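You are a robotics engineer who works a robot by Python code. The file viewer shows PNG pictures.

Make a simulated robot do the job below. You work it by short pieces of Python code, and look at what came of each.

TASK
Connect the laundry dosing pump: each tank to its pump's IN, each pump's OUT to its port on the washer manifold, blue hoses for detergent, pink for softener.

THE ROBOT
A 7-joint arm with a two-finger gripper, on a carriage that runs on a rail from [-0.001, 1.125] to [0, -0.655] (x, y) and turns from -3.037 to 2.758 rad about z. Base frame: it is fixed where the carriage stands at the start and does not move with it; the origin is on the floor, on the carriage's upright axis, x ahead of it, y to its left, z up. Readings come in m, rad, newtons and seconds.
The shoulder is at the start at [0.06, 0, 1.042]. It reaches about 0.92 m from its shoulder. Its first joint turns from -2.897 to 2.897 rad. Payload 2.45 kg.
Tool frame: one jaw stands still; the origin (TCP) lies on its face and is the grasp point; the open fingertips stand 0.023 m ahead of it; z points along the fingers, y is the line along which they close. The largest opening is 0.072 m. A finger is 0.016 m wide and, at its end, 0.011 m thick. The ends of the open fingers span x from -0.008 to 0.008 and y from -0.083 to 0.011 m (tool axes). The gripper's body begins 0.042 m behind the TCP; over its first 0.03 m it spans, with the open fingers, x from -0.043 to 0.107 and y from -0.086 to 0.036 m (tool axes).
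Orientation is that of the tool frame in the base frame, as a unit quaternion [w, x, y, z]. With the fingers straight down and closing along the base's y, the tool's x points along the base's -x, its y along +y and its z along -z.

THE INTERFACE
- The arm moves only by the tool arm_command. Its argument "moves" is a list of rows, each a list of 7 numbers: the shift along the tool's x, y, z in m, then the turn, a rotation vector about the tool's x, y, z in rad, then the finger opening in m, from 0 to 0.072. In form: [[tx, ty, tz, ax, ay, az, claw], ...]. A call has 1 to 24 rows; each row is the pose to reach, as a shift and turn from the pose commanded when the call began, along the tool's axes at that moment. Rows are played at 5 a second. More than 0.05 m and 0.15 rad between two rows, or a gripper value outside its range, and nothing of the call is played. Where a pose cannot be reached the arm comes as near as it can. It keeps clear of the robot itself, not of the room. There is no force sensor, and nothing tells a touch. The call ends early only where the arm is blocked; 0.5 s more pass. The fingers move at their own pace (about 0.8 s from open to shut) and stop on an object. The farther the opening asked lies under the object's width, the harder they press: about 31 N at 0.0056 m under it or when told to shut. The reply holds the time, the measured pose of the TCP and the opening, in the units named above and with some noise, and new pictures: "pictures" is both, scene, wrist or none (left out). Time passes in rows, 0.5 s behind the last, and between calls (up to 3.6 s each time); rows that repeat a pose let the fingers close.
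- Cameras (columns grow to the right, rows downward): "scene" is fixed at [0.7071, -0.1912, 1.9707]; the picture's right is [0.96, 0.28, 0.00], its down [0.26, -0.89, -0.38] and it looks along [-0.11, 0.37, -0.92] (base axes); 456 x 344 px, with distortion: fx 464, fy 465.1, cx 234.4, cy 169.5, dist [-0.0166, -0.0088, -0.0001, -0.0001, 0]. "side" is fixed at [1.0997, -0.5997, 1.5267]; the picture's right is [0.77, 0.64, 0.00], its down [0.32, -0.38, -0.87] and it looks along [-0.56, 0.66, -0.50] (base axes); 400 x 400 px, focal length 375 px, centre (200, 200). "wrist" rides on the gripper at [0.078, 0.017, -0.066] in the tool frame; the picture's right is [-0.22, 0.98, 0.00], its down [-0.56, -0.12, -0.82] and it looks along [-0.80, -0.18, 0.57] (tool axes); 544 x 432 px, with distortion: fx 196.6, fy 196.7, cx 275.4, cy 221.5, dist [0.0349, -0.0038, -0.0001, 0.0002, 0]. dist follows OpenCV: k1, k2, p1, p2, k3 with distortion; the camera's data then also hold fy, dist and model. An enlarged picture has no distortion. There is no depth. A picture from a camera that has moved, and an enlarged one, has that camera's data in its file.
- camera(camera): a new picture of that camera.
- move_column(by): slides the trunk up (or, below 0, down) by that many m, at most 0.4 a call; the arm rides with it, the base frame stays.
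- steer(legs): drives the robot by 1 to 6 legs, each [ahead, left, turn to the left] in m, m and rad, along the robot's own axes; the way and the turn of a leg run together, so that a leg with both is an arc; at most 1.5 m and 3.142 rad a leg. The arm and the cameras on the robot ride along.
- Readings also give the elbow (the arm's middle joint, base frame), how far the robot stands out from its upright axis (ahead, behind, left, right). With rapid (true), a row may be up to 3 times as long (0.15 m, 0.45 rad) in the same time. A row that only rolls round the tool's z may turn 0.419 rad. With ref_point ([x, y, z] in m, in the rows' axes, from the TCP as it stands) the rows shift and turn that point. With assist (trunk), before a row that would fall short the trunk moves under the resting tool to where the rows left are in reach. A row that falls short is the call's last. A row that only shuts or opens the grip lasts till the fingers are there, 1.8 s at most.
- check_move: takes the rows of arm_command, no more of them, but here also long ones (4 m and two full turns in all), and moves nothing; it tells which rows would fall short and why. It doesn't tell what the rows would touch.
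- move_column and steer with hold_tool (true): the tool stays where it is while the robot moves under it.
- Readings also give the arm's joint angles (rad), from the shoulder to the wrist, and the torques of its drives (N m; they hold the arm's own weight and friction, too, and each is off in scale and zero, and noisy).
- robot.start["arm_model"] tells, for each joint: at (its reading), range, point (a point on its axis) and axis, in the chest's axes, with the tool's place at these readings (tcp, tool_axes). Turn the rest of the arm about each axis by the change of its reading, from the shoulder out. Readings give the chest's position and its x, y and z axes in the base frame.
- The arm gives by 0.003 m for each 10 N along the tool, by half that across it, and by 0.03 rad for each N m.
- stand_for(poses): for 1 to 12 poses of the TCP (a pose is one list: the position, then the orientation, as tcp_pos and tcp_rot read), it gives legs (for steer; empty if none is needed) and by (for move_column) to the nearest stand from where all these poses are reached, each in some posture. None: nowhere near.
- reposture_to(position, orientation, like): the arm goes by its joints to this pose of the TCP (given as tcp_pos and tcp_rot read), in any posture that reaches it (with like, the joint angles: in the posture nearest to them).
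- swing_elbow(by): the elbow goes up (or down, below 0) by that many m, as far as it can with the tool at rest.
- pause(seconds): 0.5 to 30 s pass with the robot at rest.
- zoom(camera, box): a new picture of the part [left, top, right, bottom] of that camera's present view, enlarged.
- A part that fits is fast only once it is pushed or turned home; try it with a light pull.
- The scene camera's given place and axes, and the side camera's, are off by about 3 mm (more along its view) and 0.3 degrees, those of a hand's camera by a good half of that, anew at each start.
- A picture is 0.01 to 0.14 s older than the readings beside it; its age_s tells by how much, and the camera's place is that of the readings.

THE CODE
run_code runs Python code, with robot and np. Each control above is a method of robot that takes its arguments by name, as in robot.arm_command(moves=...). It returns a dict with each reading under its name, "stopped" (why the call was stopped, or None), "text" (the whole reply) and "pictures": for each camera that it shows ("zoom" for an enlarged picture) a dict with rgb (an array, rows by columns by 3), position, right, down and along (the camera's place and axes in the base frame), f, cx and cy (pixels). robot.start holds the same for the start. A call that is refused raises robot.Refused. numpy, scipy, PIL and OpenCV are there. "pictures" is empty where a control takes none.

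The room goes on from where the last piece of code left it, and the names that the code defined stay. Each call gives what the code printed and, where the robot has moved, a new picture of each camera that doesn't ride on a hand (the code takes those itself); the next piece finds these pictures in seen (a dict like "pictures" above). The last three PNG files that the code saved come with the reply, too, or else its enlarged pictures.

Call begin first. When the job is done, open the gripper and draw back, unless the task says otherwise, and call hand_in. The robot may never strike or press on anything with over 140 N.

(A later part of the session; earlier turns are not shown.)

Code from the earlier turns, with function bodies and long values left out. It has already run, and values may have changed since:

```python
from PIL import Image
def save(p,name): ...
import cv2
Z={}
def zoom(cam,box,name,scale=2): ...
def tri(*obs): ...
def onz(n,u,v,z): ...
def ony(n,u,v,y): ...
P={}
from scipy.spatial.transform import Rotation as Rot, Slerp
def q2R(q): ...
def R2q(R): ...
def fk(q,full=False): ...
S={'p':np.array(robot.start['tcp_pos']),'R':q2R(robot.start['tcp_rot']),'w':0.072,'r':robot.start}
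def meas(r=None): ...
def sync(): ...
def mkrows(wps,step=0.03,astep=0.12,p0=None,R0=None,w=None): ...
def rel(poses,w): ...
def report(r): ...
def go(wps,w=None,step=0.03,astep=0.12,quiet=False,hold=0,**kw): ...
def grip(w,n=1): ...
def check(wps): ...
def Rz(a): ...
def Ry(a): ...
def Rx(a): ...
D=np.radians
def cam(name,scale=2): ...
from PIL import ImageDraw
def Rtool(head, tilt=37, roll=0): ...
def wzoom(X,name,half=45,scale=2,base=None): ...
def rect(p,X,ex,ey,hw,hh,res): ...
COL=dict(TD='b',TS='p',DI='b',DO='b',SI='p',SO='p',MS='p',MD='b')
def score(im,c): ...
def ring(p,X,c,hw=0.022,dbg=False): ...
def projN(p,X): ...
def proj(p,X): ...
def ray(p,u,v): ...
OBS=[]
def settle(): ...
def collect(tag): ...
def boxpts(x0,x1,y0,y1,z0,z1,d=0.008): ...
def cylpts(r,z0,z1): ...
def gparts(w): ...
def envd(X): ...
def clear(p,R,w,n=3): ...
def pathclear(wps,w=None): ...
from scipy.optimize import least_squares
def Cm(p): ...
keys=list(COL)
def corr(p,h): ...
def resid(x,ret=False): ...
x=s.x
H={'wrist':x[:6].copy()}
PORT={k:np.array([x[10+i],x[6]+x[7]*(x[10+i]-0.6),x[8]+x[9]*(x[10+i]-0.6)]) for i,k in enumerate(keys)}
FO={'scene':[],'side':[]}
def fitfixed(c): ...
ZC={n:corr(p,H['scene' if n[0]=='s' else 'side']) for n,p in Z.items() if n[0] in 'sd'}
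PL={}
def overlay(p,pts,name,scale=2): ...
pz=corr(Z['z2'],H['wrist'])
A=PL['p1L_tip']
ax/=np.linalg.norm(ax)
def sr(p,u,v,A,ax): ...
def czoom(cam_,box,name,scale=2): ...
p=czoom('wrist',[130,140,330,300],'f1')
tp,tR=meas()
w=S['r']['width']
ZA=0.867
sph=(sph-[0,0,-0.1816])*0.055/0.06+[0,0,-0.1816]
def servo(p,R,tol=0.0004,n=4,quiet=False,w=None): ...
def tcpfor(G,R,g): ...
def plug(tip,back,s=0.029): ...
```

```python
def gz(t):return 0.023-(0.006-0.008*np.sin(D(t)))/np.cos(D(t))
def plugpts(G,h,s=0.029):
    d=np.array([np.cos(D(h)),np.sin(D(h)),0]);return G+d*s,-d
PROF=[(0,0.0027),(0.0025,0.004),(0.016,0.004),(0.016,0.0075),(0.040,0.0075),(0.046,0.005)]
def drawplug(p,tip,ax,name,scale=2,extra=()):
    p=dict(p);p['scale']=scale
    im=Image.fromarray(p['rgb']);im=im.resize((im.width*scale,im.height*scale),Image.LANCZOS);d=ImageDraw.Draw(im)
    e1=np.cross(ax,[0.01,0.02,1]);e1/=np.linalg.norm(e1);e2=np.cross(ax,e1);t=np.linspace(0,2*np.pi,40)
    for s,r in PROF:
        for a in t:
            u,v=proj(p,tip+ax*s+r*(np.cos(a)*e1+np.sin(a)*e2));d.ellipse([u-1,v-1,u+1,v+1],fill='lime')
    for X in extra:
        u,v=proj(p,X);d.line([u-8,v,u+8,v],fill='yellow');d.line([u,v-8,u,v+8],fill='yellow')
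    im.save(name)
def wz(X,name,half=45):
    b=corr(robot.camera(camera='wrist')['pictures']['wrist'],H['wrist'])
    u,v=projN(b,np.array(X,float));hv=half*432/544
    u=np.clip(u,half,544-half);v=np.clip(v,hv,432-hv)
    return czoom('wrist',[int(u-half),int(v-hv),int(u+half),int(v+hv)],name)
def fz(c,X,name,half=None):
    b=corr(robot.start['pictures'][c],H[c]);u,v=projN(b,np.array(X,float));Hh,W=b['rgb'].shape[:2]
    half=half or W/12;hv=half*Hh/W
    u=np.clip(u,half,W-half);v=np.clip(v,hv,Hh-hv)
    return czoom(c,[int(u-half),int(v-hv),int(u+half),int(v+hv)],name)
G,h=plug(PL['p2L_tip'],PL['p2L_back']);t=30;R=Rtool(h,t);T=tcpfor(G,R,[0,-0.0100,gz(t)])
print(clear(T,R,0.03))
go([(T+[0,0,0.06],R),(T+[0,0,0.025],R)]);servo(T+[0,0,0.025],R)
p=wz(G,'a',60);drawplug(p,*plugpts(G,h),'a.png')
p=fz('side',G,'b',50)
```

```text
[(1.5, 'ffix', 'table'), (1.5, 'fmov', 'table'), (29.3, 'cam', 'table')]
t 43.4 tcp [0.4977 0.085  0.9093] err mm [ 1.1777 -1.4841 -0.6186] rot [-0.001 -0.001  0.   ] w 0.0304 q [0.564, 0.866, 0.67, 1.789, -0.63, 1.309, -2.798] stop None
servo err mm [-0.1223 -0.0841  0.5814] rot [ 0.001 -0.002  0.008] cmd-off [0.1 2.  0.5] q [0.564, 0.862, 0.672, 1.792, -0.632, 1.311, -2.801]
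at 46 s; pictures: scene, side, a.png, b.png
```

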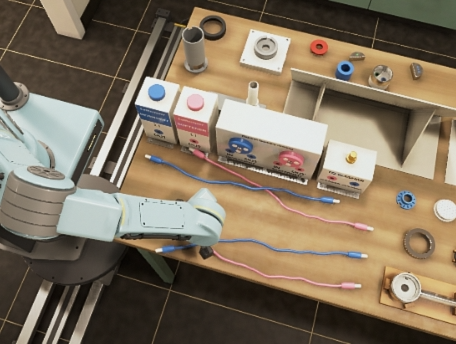

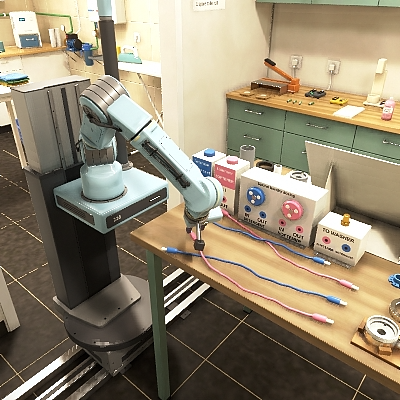

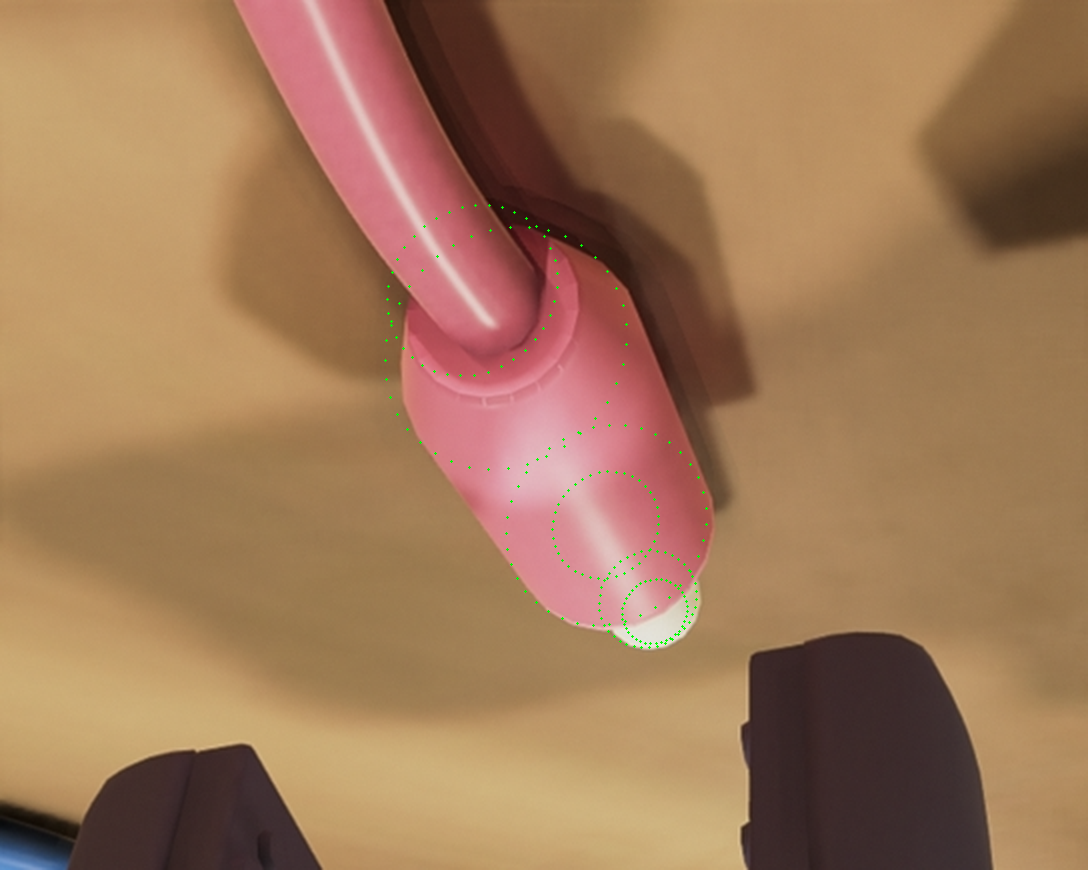

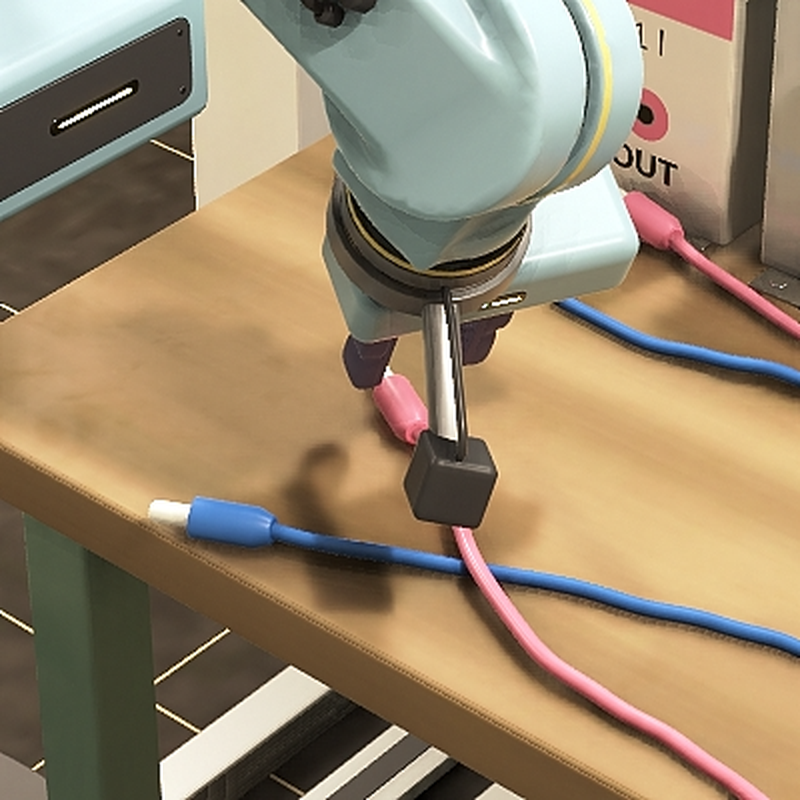

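```python
off=S['p']-meas()[0]
go([(T+off,S['R'])],step=0.01);servo(T,R,n=2)
p=wz(G,'a',60);drawplug(p,*plugpts(G,h),'a.png')
grip(0.0);settle();report(S['r'])
p=wz(G,'b',60);drawplug(p,*plugpts(G,h),'b.png')
```

```text
t 46.9 tcp [0.4974 0.0866 0.8863] err mm [ 0.7641 -1.9173  0.8634] rot [ 0.001 -0.002  0.003] w 0.0304 q [0.55, 0.909, 0.653, 1.791, -0.639, 1.26, -2.777] stop None
servo err mm [ 0.4777 -0.7841 -0.7186] rot [-0.001  0.007 -0.001] cmd-off [-0.2  1.9  0.1] q [0.548, 0.913, 0.649, 1.785, -0.639, 1.267, -2.775]
width 0.014 None
t 49.6 tcp [0.4969 0.0856 0.8842] err mm [ 0.1485 -2.0119 -0.1464] rot [-0.002  0.004 -0.   ] w 0.014 q [0.548, 0.913, 0.649, 1.787, -0.639, 1.267, -2.773] stop None
at 50 s; pictures: scene, side, a.png, b.png
```

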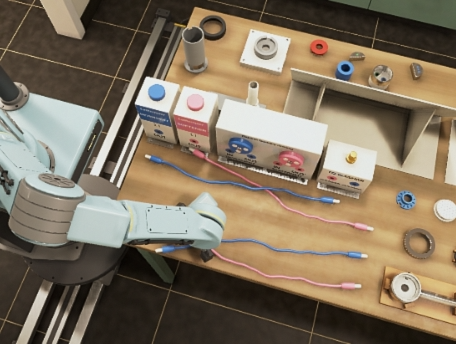

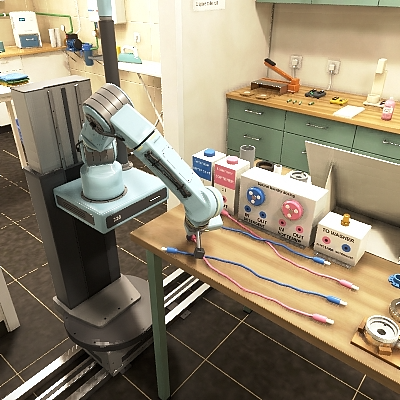

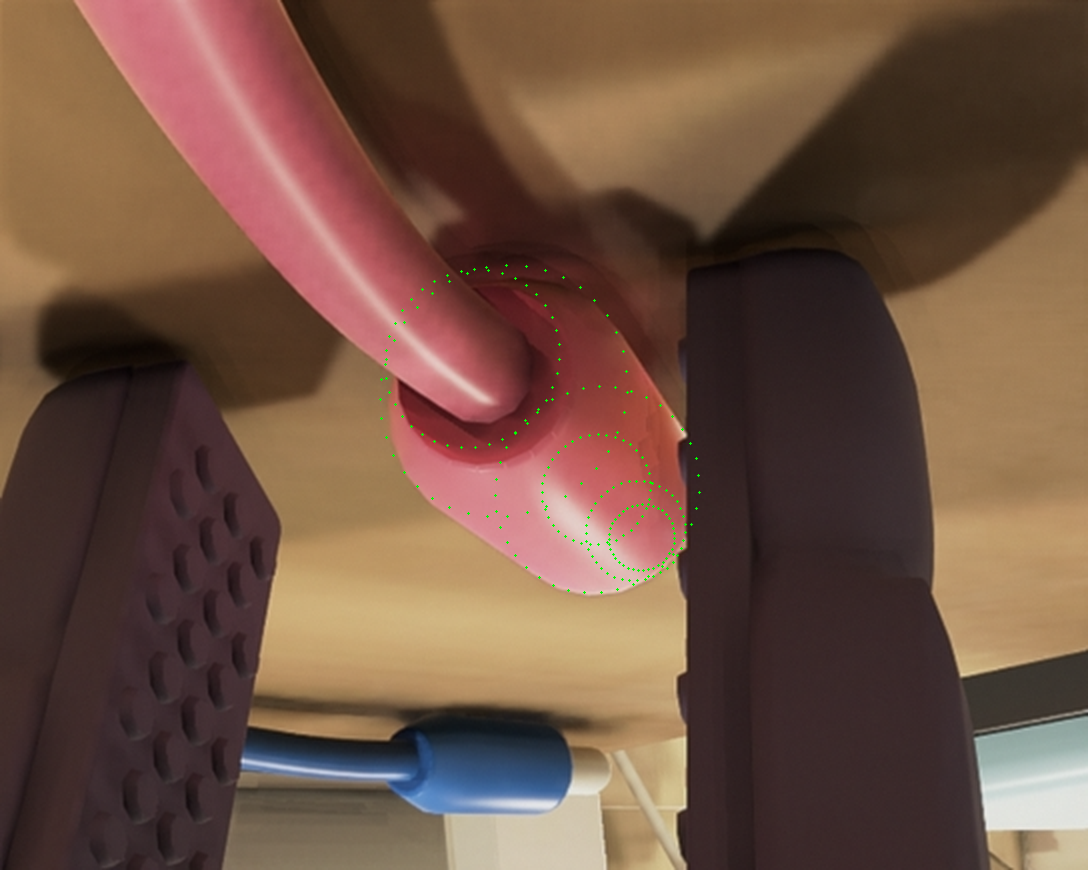

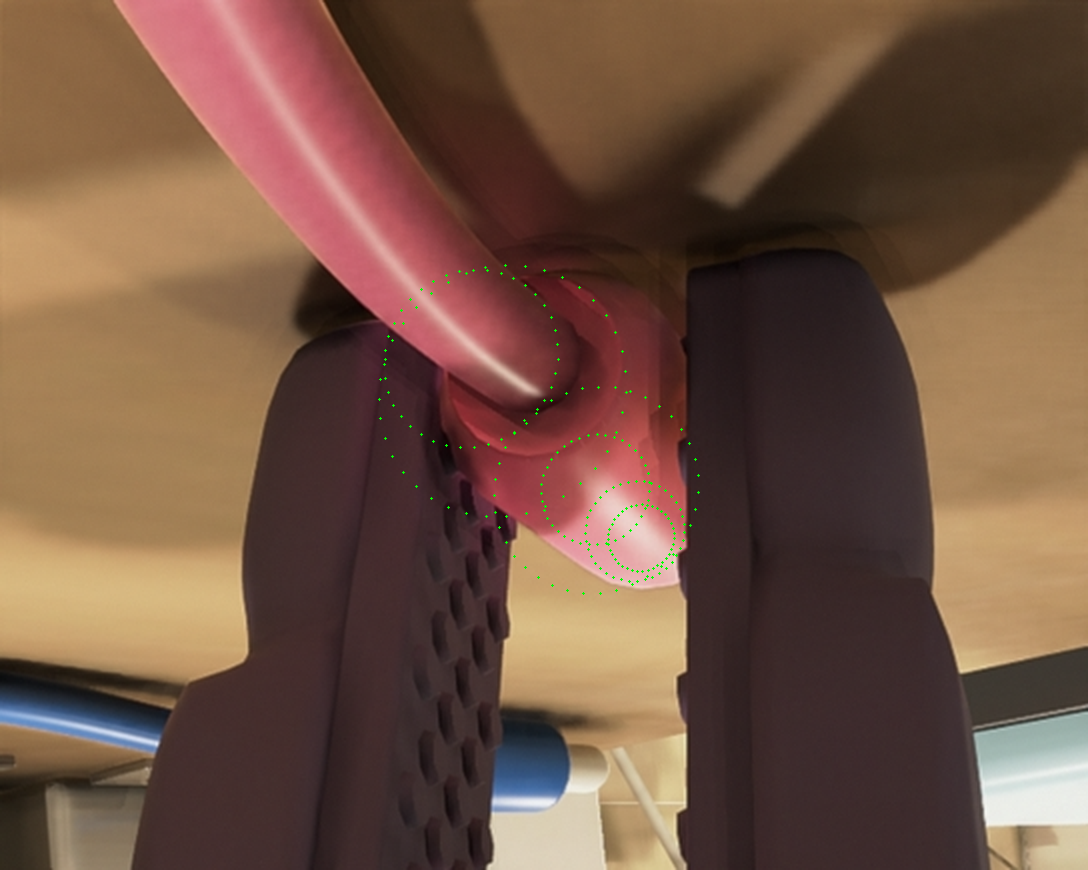

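```python
g=np.array([0,-0.007,gz(30)])
R2=Rtool(172,30);G2=np.array([0.415,0.055,ZA])
wps=[(tcpfor(G+[0,0,0.04],R,g),R),(tcpfor(G2+[0,0,0.04],R2,g),R2)]
check(wps)
go(wps,step=0.012,astep=0.06)
czoom('side',[130,170,360,340],'a');
```

```text
every row is in reach
t 52.5 tcp [0.4243 0.046  0.926 ] err mm [ 0.0296 -0.6283  1.0814] rot [-0.002  0.004 -0.001] w 0.014 q [0.759, 0.82, 0.857, 2.007, -0.918, 1.393, -2.96] stop None
at 53 s; pictures: scene, side, a.png
```

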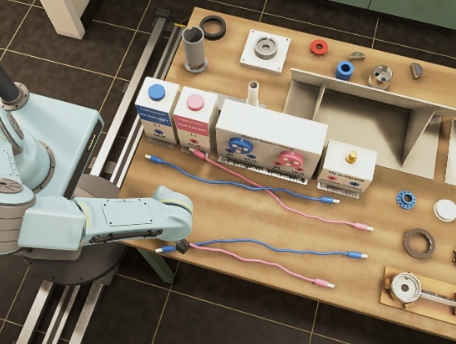

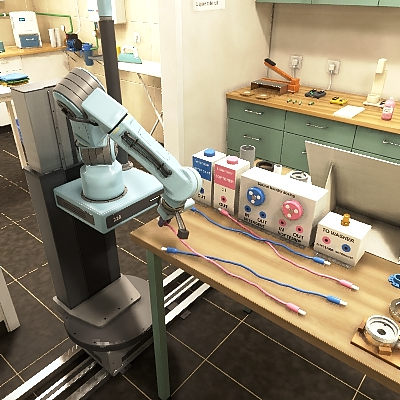

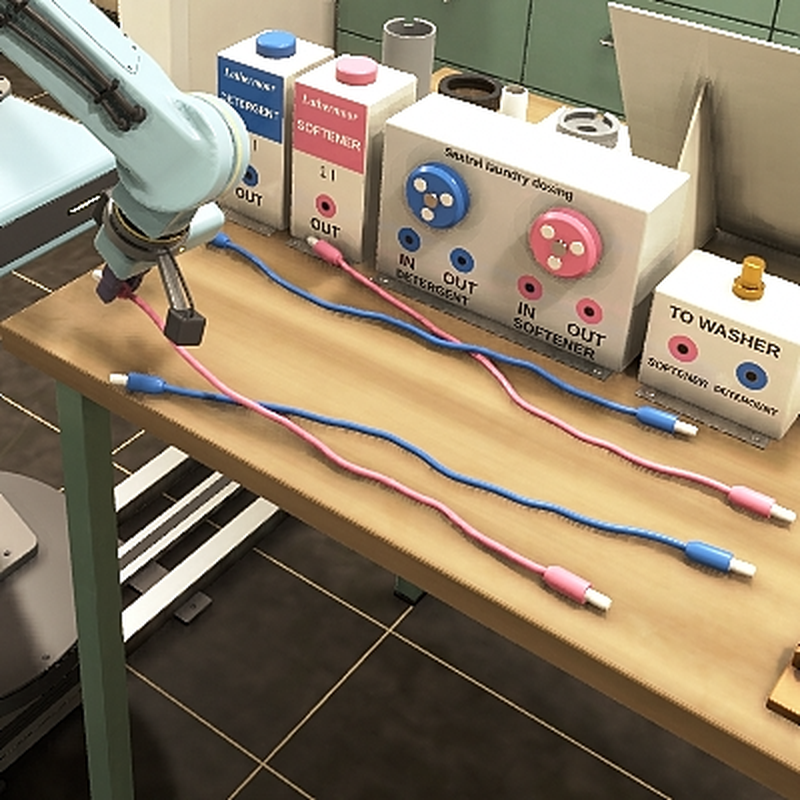

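```python
def release(up=0.08):
    grip(0.028)
    p=S['p']+S['R'][:,1]*0.003
    go([(p,S['R']),(p+[0,0,0.02],S['R'])],step=0.01,quiet=True)
    go([(p+[0,0,up],S['R'])])
go([(tcpfor(G2+[0,0,0.001],R2,g),R2)],step=0.01)
release(0.12)
G,h=plug(PL['b1L_tip'],PL['b1L_back'])
R=Rtool(h-180,0,-6);T=tcpfor(G,R,[0,-0.0095,0.019]);print(R,T,clear(T,R,0.025,6))
wps=[([0.42,0.1,1.0],Rtool(90,10)),([0.40,0.14,0.97],Rtool(0,0)),(T+[0,-0.02,0.05],R),(T+[0,0,0.025],R)]
print(pathclear(wps));check(wps)
```

```text
t 54.0 tcp [0.4259 0.045  0.8867] err mm [ 1.6296 -1.6283  0.7814] rot [-0.    -0.003  0.001] w 0.014 q [0.73, 0.895, 0.81, 2.016, -0.949, 1.3, -2.892] stop None
width 0.0274 None
t 56.8 tcp [0.426  0.043  1.0076] err mm [ 2.1471 -0.6575  1.6814] rot [-0.    -0.004  0.001] w 0.0274 q [0.925, 0.784, 1.138, 1.953, -1.014, 1.681, -3.012] stop None
[[-0.9989  0.0472  0.005 ]
 [ 0.0475  0.9934  0.1044]
 [ 0.      0.1045 -0.9945]] [0.3814 0.2281 0.8869] [(0.8, 'fmov', 'table'), (4.5, 'ffix', 'table'), (15.9, 'wrist', 'tank'), (22.2, 'flange', 'tank'), (23.4, 'body', 'tank'), (27.8, 'motor', 'tank')]
(18.2, 'wrist', 'tank')
every row is in reach
at 57 s; pictures: scene, side
```

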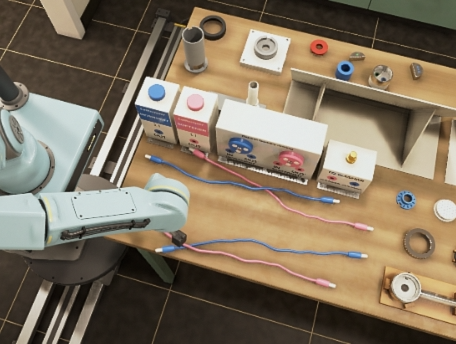

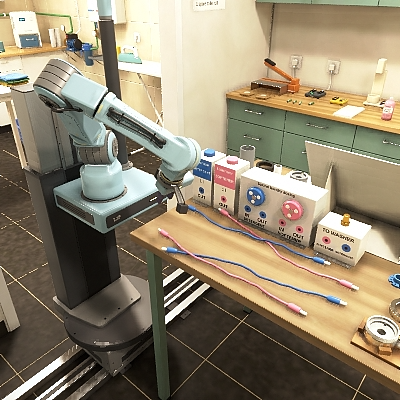

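```python
go(wps[:2],w=0.025);go(wps[2:],step=0.015)
p=wz(G,'a',60);drawplug(p,*plugpts(G,h),'a.png')
czoom('side',[130,100,290,260],'b');print(S['r']['elbow'])
```

```text
t 63.2 tcp [0.4013 0.139  0.9695] err mm [ 1.3 -1.  -0.5] rot [-0.002  0.    -0.   ] w 0.0243 q [0.216, 0.318, 0.38, 2.351, -0.398, 0.592, 0.211] stop None
t 65.5 tcp [0.3823 0.2252 0.9115] err mm [ 0.9382 -2.9324 -0.3889] rot [-0.001  0.003 -0.002] w 0.0243 q [-0.019, 0.469, 0.356, 2.407, -0.318, 0.3, 0.543] stop None
[0.273, 0.1198, 1.3897]
at 65 s; pictures: scene, side, a.png, b.png
```

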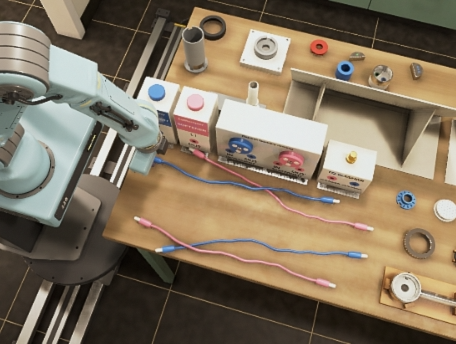

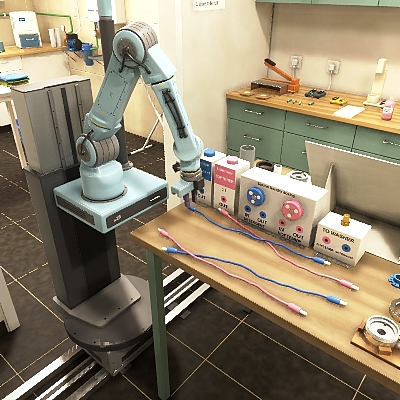

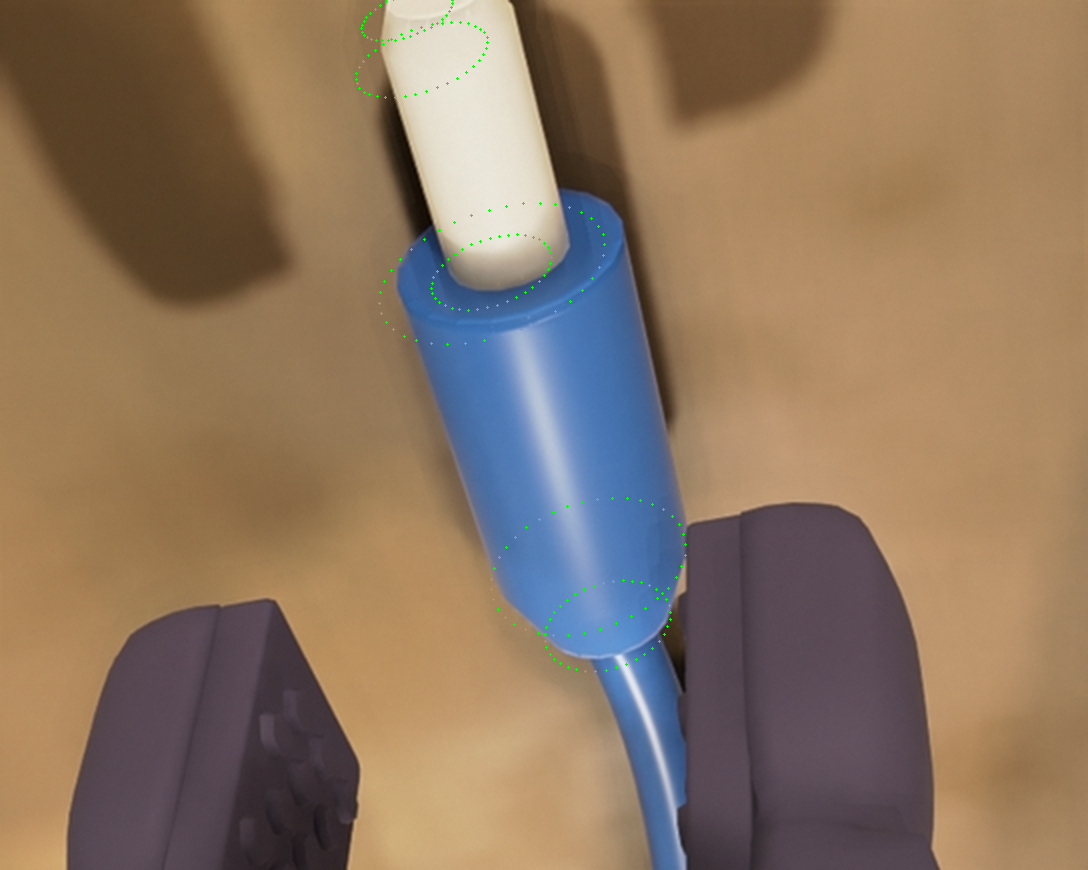

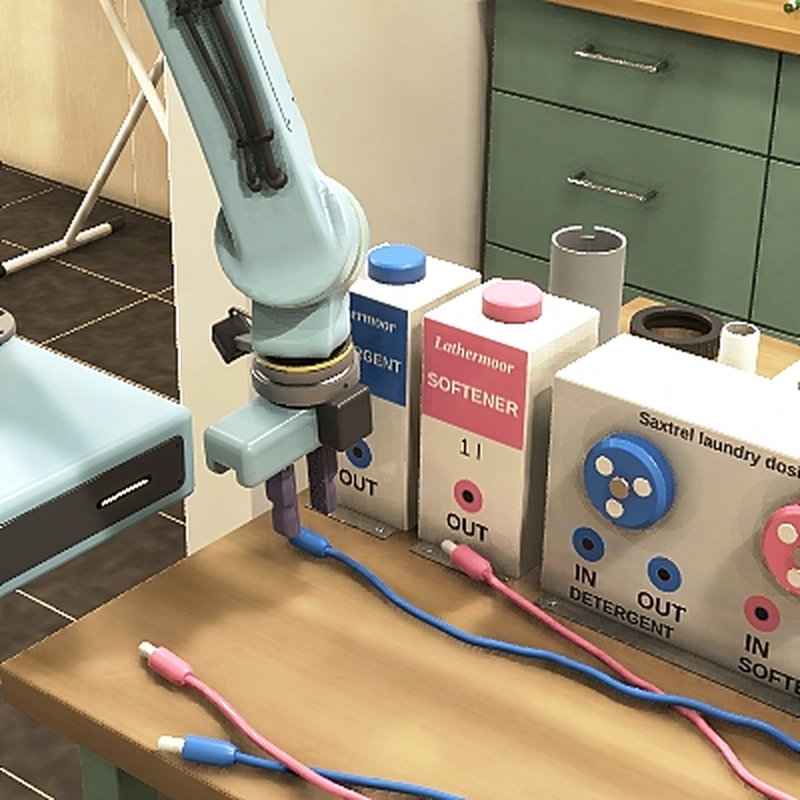

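```python
T=T+[0,0.001,0]
servo(T+[0,0,0.025],R,n=2);go([(S['p']-[0,0,0.025],S['R'])],step=0.01)
w=grip(0.0)
if 0.012<w<0.016:
    g=np.array([0,-0.007,0.019]);G2=np.array([0.385,0.175,ZA]);R2=Rtool(-40,0,0)
    wps=[(tcpfor(G+[0,0,0.015],R,g),R),(tcpfor(G2+[0,0,0.015],Rtool(-10,0,0),g),Rtool(-10,0,0)),(tcpfor(G2+[0,0,0.015],R2,g),R2),(tcpfor(G2+[0,0,0.001],R2,g),R2)]
    c=pathclear(wps[:3],0.014);print(c,clear(*wps[2],0.028,4))
    go(wps,step=0.012,astep=0.08)
    release(0.06)
czoom('side',[130,140,290,300],'b');
```

```text
servo err mm [-0.5618  0.1676  0.8111] rot [-0.001  0.001 -0.003] cmd-off [ 0.3  1.8 -1.1] q [-0.03, 0.468, 0.356, 2.405, -0.316, 0.302, 0.55]
t 67.7 tcp [0.3817 0.2296 0.8878] err mm [ 0.6394 -1.5444  1.2488] rot [-0.001  0.004  0.004] w 0.0243 q [-0.084, 0.532, 0.291, 2.412, -0.325, 0.213, 0.588] stop None
width 0.0135 None
(7.0, 'cam', 'tank') [(7.0, 'cam', 'tank'), (18.5, 'ffix', 'table'), (18.5, 'fmov', 'table'), (46.3, 'wrist', 'tank')]
t 71.9 tcp [0.3887 0.1786 0.8886] err mm [-0.7995 -1.7623  1.6   ] rot [ 0.002 -0.001  0.002] w 0.0135 q [-0.197, 0.508, 0.037, 2.417, -0.141, 0.25, 0.939] stop None
width 0.0287 None
t 74.5 tcp [0.3941 0.1807 0.9459] err mm [ 2.6721 -1.9604 -1.1   ] rot [0.001 0.002 0.002] w 0.0287 q [-0.159, 0.353, 0.087, 2.372, -0.195, 0.485, 0.88] stop None
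at 74 s; pictures: scene, side, b.png
```

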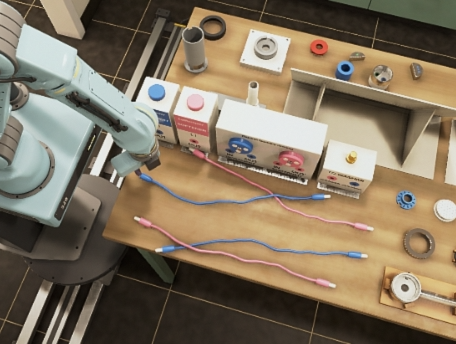

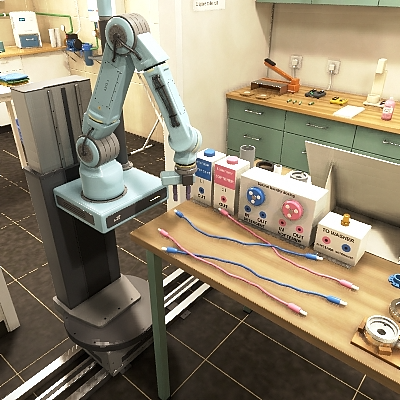

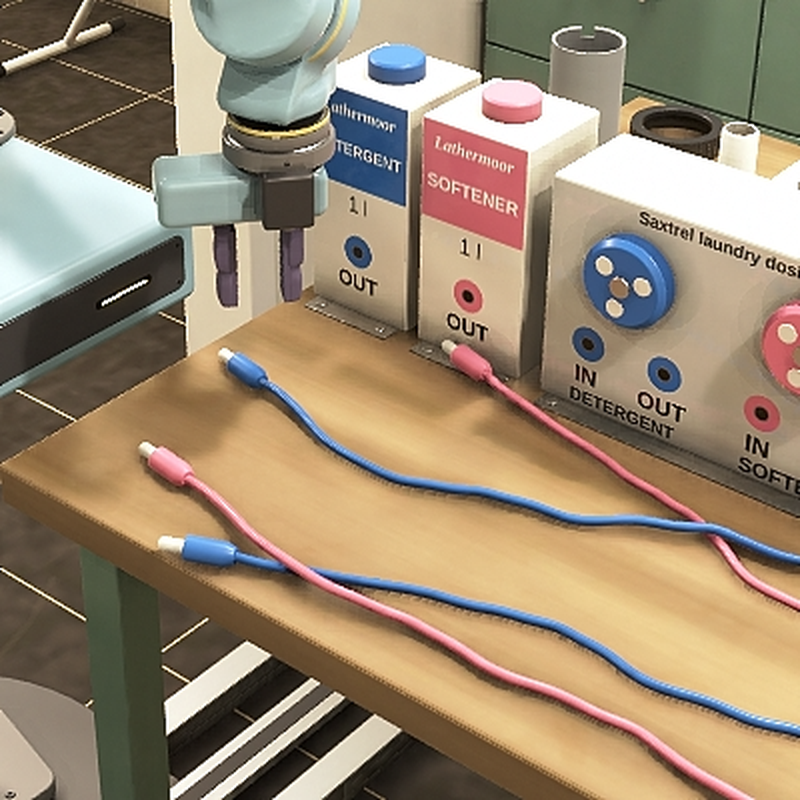

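```python
from scipy.optimize import minimize
TH=np.linspace(0,2*np.pi,24,endpoint=False)
def hullmask(p,tip,ax,prof,shape,o,ss=3):
    e1=np.cross(ax,[0.01,0.02,1]);e1/=np.linalg.norm(e1);e2=np.cross(ax,e1)
    X=np.concatenate([tip+ax*s+r*(np.cos(TH)[:,None]*e1+np.sin(TH)[:,None]*e2) for s,r in prof])
    u,v=projN(p,X);pts=(np.c_[u-o[0],v-o[1]]+0.5)*ss-0.5
    hl=cv2.convexHull((pts*16).round().astype('i4'));m=np.zeros((shape[0]*ss,shape[1]*ss),'u1');cv2.fillConvexPoly(m,hl,255,cv2.LINE_8,4)
    return cv2.resize(m,(shape[1],shape[0]),interpolation=cv2.INTER_AREA)/255.
def probs(rgb,c):
    f=rgb.astype(float)+6;s=f.sum(2);Rr,Gg,Bb=f[...,0],f[...,1],f[...,2]
    if c=='b':b=np.clip(((Bb-Rr)/s+0.08)/0.16,0,1)
    else:b=np.clip(((Bb-Gg)/s+0.075)/0.07,0,1)*np.clip(((Rr-Gg)/s-0.02)/0.03,0,1)
    wv=np.clip((Bb/Rr-0.62)/0.16,0,1)*np.clip((s/3-90)/40,0,1)*(1-b)
    return b,wv
def axv(h,pit=0):return -np.array([np.cos(D(h))*np.cos(D(pit)),np.sin(D(h))*np.cos(D(pit)),np.sin(D(pit))])
def fitplug(ps,G,h,c,free=False,search=True):
    dat=[]
    for p in ps:
        X=np.array(G)+boxpts(-.045,.045,-.045,.045,-.01,.01,1);u,v=projN(p,X);Hh,W=p['rgb'].shape[:2]
        u0,u1,v0,v1=int(max(0,u.min())),int(min(W,u.max())),int(max(0,v.min())),int(min(Hh,v.max()))
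        b,wv=probs(p['rgb'][v0:v1,u0:u1],c);px=p['f']/np.linalg.norm(G-p['position'])*0.001
        dat.append((p,(u0,v0),2*b-1,2*wv-1,px))
    def unpack(x):
        Gx=np.array([G[0]+x[0]*1e-3,G[1]+x[1]*1e-3,ZA+(x[3]*1e-3 if len(x)>3 else 0)]);ax=axv(h+x[2]*2,x[4]*2 if len(x)>3 else 0);return Gx,ax
    def cost(x):
        Gx,ax=unpack(x);tip=Gx-ax*0.029;t=0
        for p,o,b,wv,px in dat:
            mb=hullmask(p,tip,ax,PROF[3:],b.shape,o,2);ms=hullmask(p,tip,ax,PROF[:3],b.shape,o,2)
            if (p['position']-tip-ax*0.016)@ax>0:ms=ms*(1-mb)
            else:mb=mb*(1-ms)
            t-=((mb*b).sum()+(ms*wv).sum())/px**2
        return t/len(dat)
    x=np.zeros(3)
    if search:
        x=min(([a,b_,d] for a in range(-16,17,8) for b_ in range(-16,17,8) for d in(-7,0,7)),key=cost)
    for sz in (4,1):
        x=np.array(x,float);x=minimize(cost,x,method='Nelder-Mead',options=dict(initial_simplex=np.r_[[x],x+np.eye(3)*sz],xatol=0.05,fatol=0.1)).x
    if free:
        x=np.r_[x,0,0];x=minimize(cost,x,method='Nelder-Mead',options=dict(initial_simplex=np.r_[[x],x+np.eye(5)],xatol=0.05,fatol=0.1)).x
    Gx,ax=unpack(x);print('plug',Gx,'head',round(h+x[2]*2,1),'pitch',round(x[4]*2,1) if free else 0,'score',round(-cost(x)))
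    return Gx,h+x[2]*2,ax
def montage(names,out,w=700):
    ims=[Image.open(n) for n in names];ims=[i.resize((w,int(i.height*w/i.width)),Image.LANCZOS) for i in ims]
    m=Image.new('RGB',(w*len(ims),max(i.height for i in ims)))
    for k,i in enumerate(ims):m.paste(i,(k*w,0))
    m.save(out)
    import os
    for n in names:
        if n!=out:os.remove(n)
def locate(G,h,c,cams=('scene','side'),free=True):
    G=np.array(G,float);ps=[fz(k,G,'t%d'%i) for i,k in enumerate(cams)]
    Gx,hx,ax=fitplug(ps,G,h,c,free and len(cams)>1)
    for i,p in enumerate(ps):drawplug(p,Gx-ax*0.029,ax,'t%d.png'%i)
    montage(['t%d.png'%i for i in range(len(ps))],'loc.png');return Gx,hx
def topview(name='top.png'):
    p=czoom('scene',[110,80,400,300],'top_');import os;os.remove('top_.png')
    im,a,b=rect(p,[0.66,0.14,ZA-0.003],[1,0,0],[0,-1,0],0.36,0.18,0.0006);im=Image.fromarray(im);d=ImageDraw.Draw(im)
    for x in np.arange(0.3,1.01,0.05):
        d.text(((x-0.3)/0.0006+2,2),'%.2f'%x,fill='red')
        for y in np.arange(0,0.31,0.05):
            u,v=(x-0.3)/0.0006,(0.32-y)/0.0006;d.ellipse([u-1.5,v-1.5,u+1.5,v+1.5],fill='lime')
    for y in np.arange(0,0.31,0.05):d.text((2,(0.32-y)/0.0006),'%.2f'%y,fill='red')
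    im.save(name)
PARK=([0.30,0.0,1.08],Rtool(90,0))
wps=[([0.39,0.14,0.98],Rtool(-20,0)),([0.38,0.1,1.05],Rtool(40,0)),([0.36,0.0,1.1],Rtool(90,0))]
print(pathclear(wps));check(wps);go(wps)
topview()
G,h=locate([0.385,0.168,ZA],165,'b')
```

```text
(15.2, 'cam', 'tank')
every row is in reach
t 78.9 tcp [ 0.3613 -0.0011  1.1005] err mm [ 1.3 -1.1  0.5] rot [ 0.001 -0.001  0.   ] w 0.0287 q [0.538, -0.003, 0.202, 2.225, -0.286, 1.075, -2.199] stop None
plug [0.3733 0.1659 0.8668] head 167.6 pitch 0.4 score 448
at 79 s; pictures: scene, side, top.png, loc.png
```

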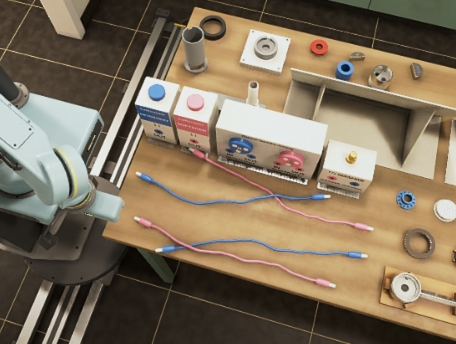

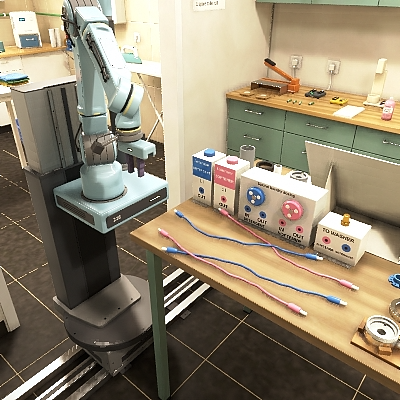

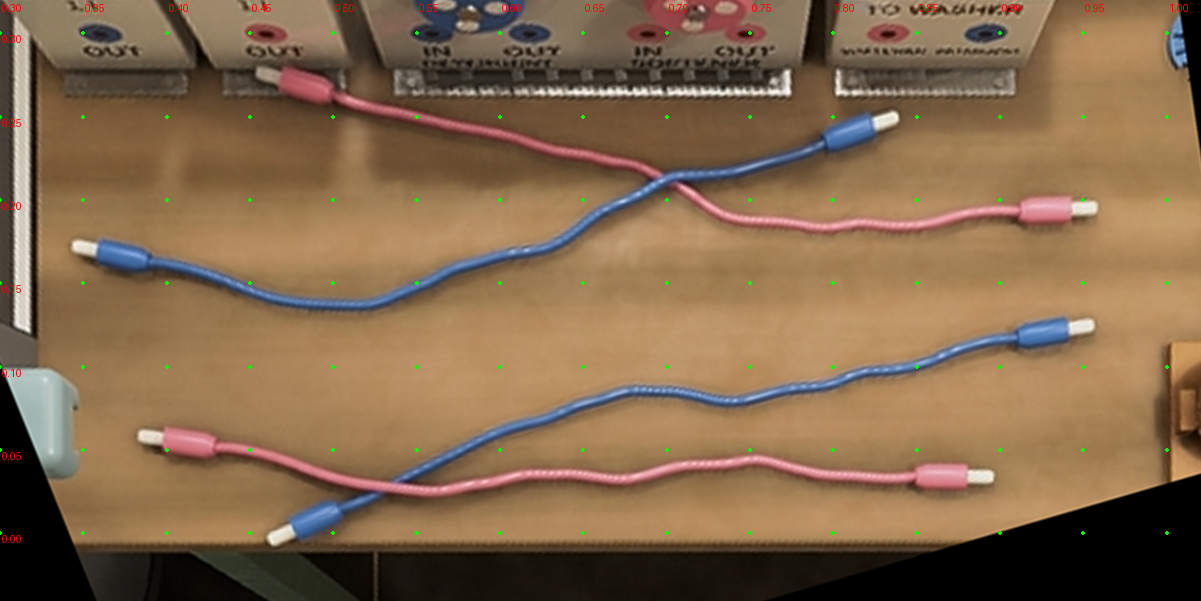

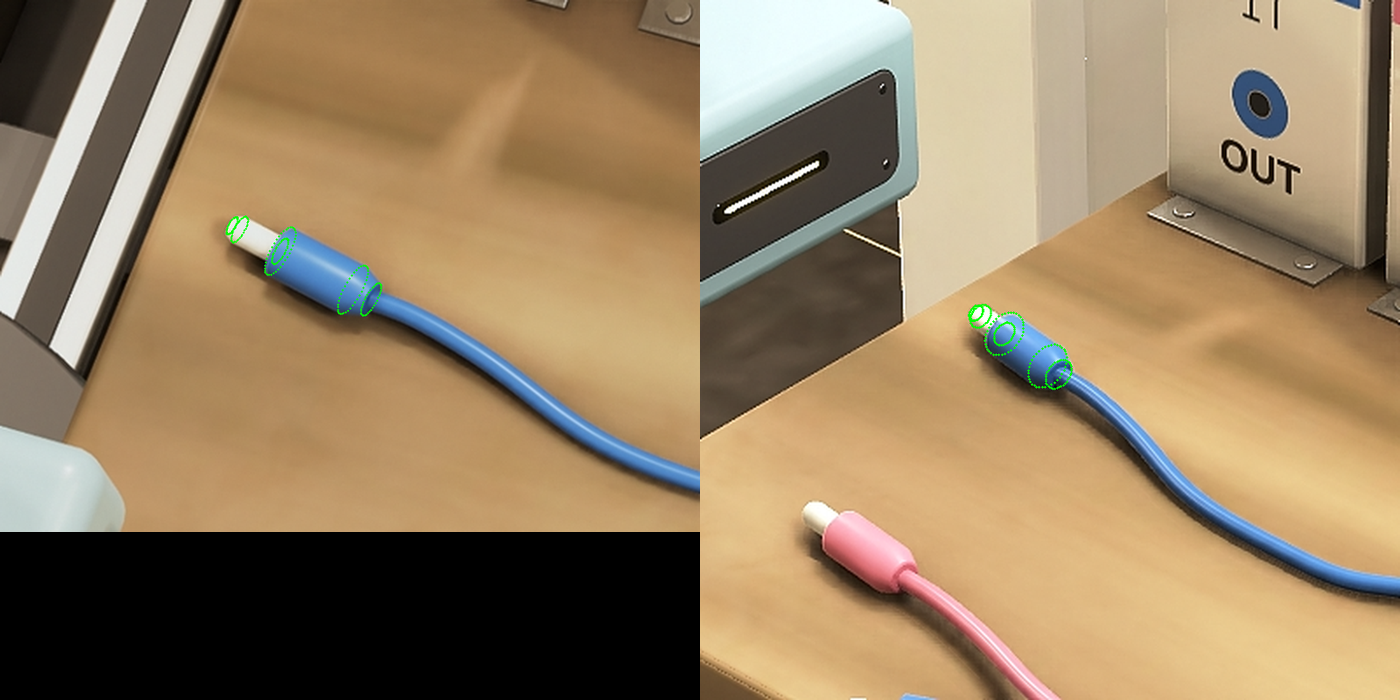

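```python
TILT=39
def hover(G,h,c,via=()):
    R=Rtool(h,TILT);T=tcpfor(G,R,[0,-0.0100,gz(TILT)])
    wps=list(via)+[(T+[0,0,0.07],R),(T+[0,0,0.03],R)]
    pc_=pathclear(wps+[(T+[0,0,0.015],R)],0.028);print('clear',pc_,clear(T,R,0.028,5)[2:])
    if pc_[0]<8:print('too tight');return None
    r=check(wps+[(T,R)])
    if 'every row' not in r['text']:return None
    if not go(wps,w=0.028):return None
    settle()
    p=wz(G,'a',60);Gx,hx,ax=fitplug([p],G,h,c,search=False);drawplug(p,Gx-ax*0.029,ax,'a.png')
    return Gx,hx
o=hover(G,h,'b',via=[([0.42,0.08,1.02],Rtool(120,25))])
```

```text
clear (16.3, 'ffix', 'table') [(10.3, 'cam', 'table'), (43.0, 'body', 'table'), (52.7, 'body', 'tank')]
every row is in reach
t 82.6 tcp [0.386  0.1523 0.9141] err mm [ 1.4374 -0.8563  0.3803] rot [-0.001  0.002  0.005] w 0.0287 q [0.557, 0.857, 0.841, 2.086, -0.695, 1.304, -2.756] stop None
plug [0.3744 0.1658 0.867 ] head 167.5 pitch 0 score 395
at 83 s; pictures: scene, side, a.png
```

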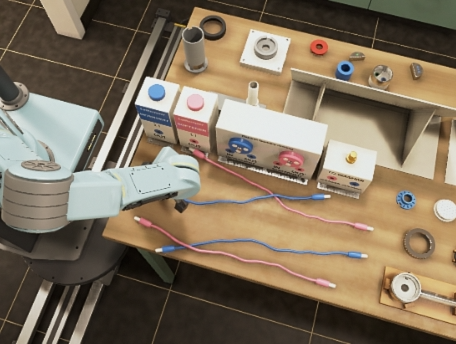

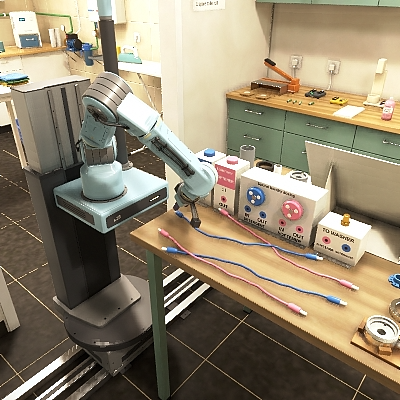

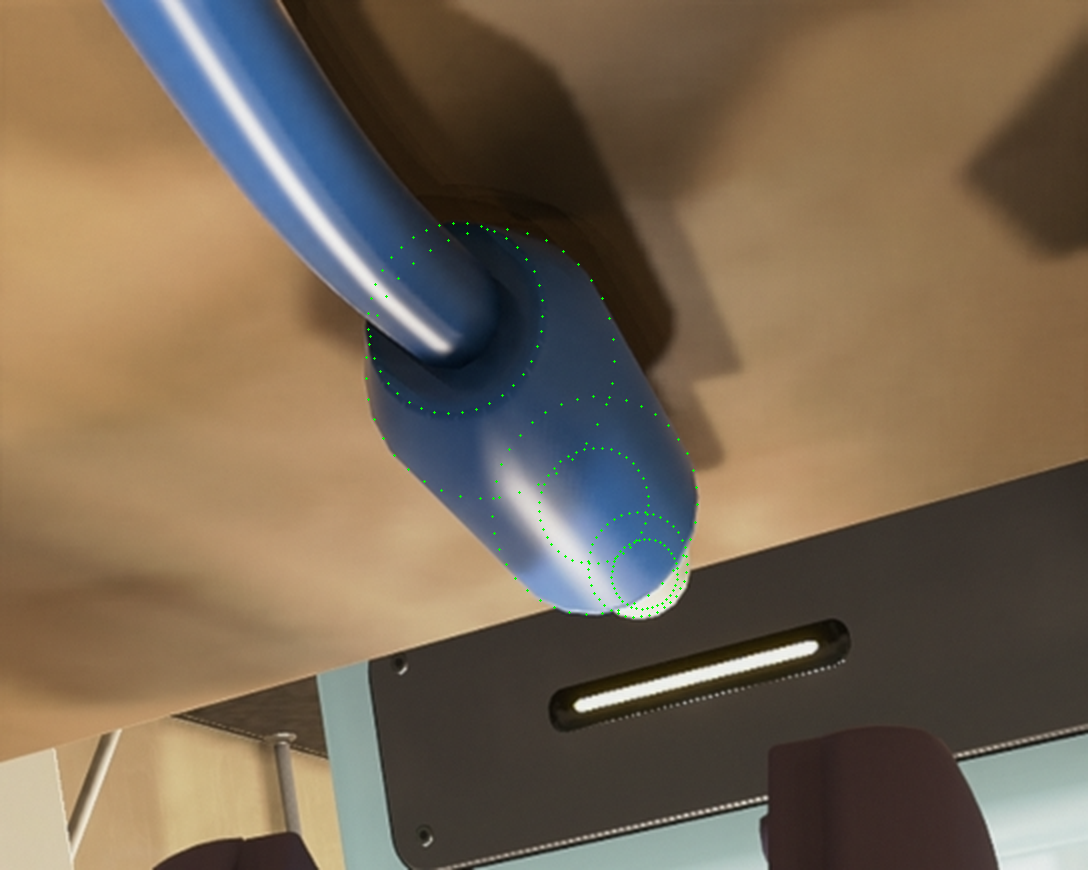

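```python
def descend(G,h,c):
    R=Rtool(h,TILT);T=tcpfor(G,R,[0,-0.0090,gz(TILT)])
    off=S['p']-meas()[0]
    if not go([(T+off+[0,0,0.012],R)],step=0.01,quiet=True):return False
    servo(T+[0,0,0.012],R,n=2,tol=0.0006,quiet=True)
    if not go([(S['p']-[0,0,0.012],S['R'])],step=0.006,hold=1):return False
    if abs(meas()[0][2]-T[2])>0.0007: servo(T,R,n=1)
    print('at',(meas()[0]-T)*1000)
    w=grip(0.0);settle();tp,tR=meas()
    g=tR.T@(np.array(G)-tp);g[1]=-0.007;a=tR.T@axv(h);a[1]=0;a/=np.linalg.norm(a)
    S['g'],S['a']=g,a;print('in hand',g,np.degrees(np.arctan2(-a[2],a[0])))
    return 0.012<w<0.016
def held():
    tp,tR=meas();ax=tR@S['a'];return tp+tR@S['g']-ax*0.029,ax
def handview(name='h.png',extra=(),half=45):
    tip,ax=held();p=wz(tip+ax*0.03,name[:-4],half);drawplug(p,tip,ax,name,extra=extra);return p
G,h=o
descend(G,h,'b');p0=handview('a.png')
go([(S['p']+[0,0,0.045],S['R'])],step=0.012);settle();p1=handview('b.png')
```

```text
t 85.8 tcp [0.3862 0.1552 0.8851] err mm [ 0.9881 -1.8774  0.8371] rot [-0.002  0.004 -0.006] w 0.0287 q [0.524, 0.918, 0.803, 2.087, -0.707, 1.227, -2.702] stop None
servo err mm [-0.7267  1.4073  0.2911] rot [0.001 0.002 0.004] cmd-off [-0.2  0.7 -0.9] q [0.524, 0.92, 0.803, 2.087, -0.712, 1.23, -2.709]
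at [-0.7267  1.4073  0.2911]
width 0.0137 None
in hand [ 0.0011 -0.007   0.0213] 38.68696650288149
t 88.8 tcp [0.3843 0.1552 0.9289] err mm [-0.6132 -0.9916  0.59  ] rot [-0.001  0.001 -0.001] w 0.0137 q [0.565, 0.826, 0.867, 2.087, -0.679, 1.333, -2.768] stop None
at 89 s; pictures: scene, side, a.png, b.png
```

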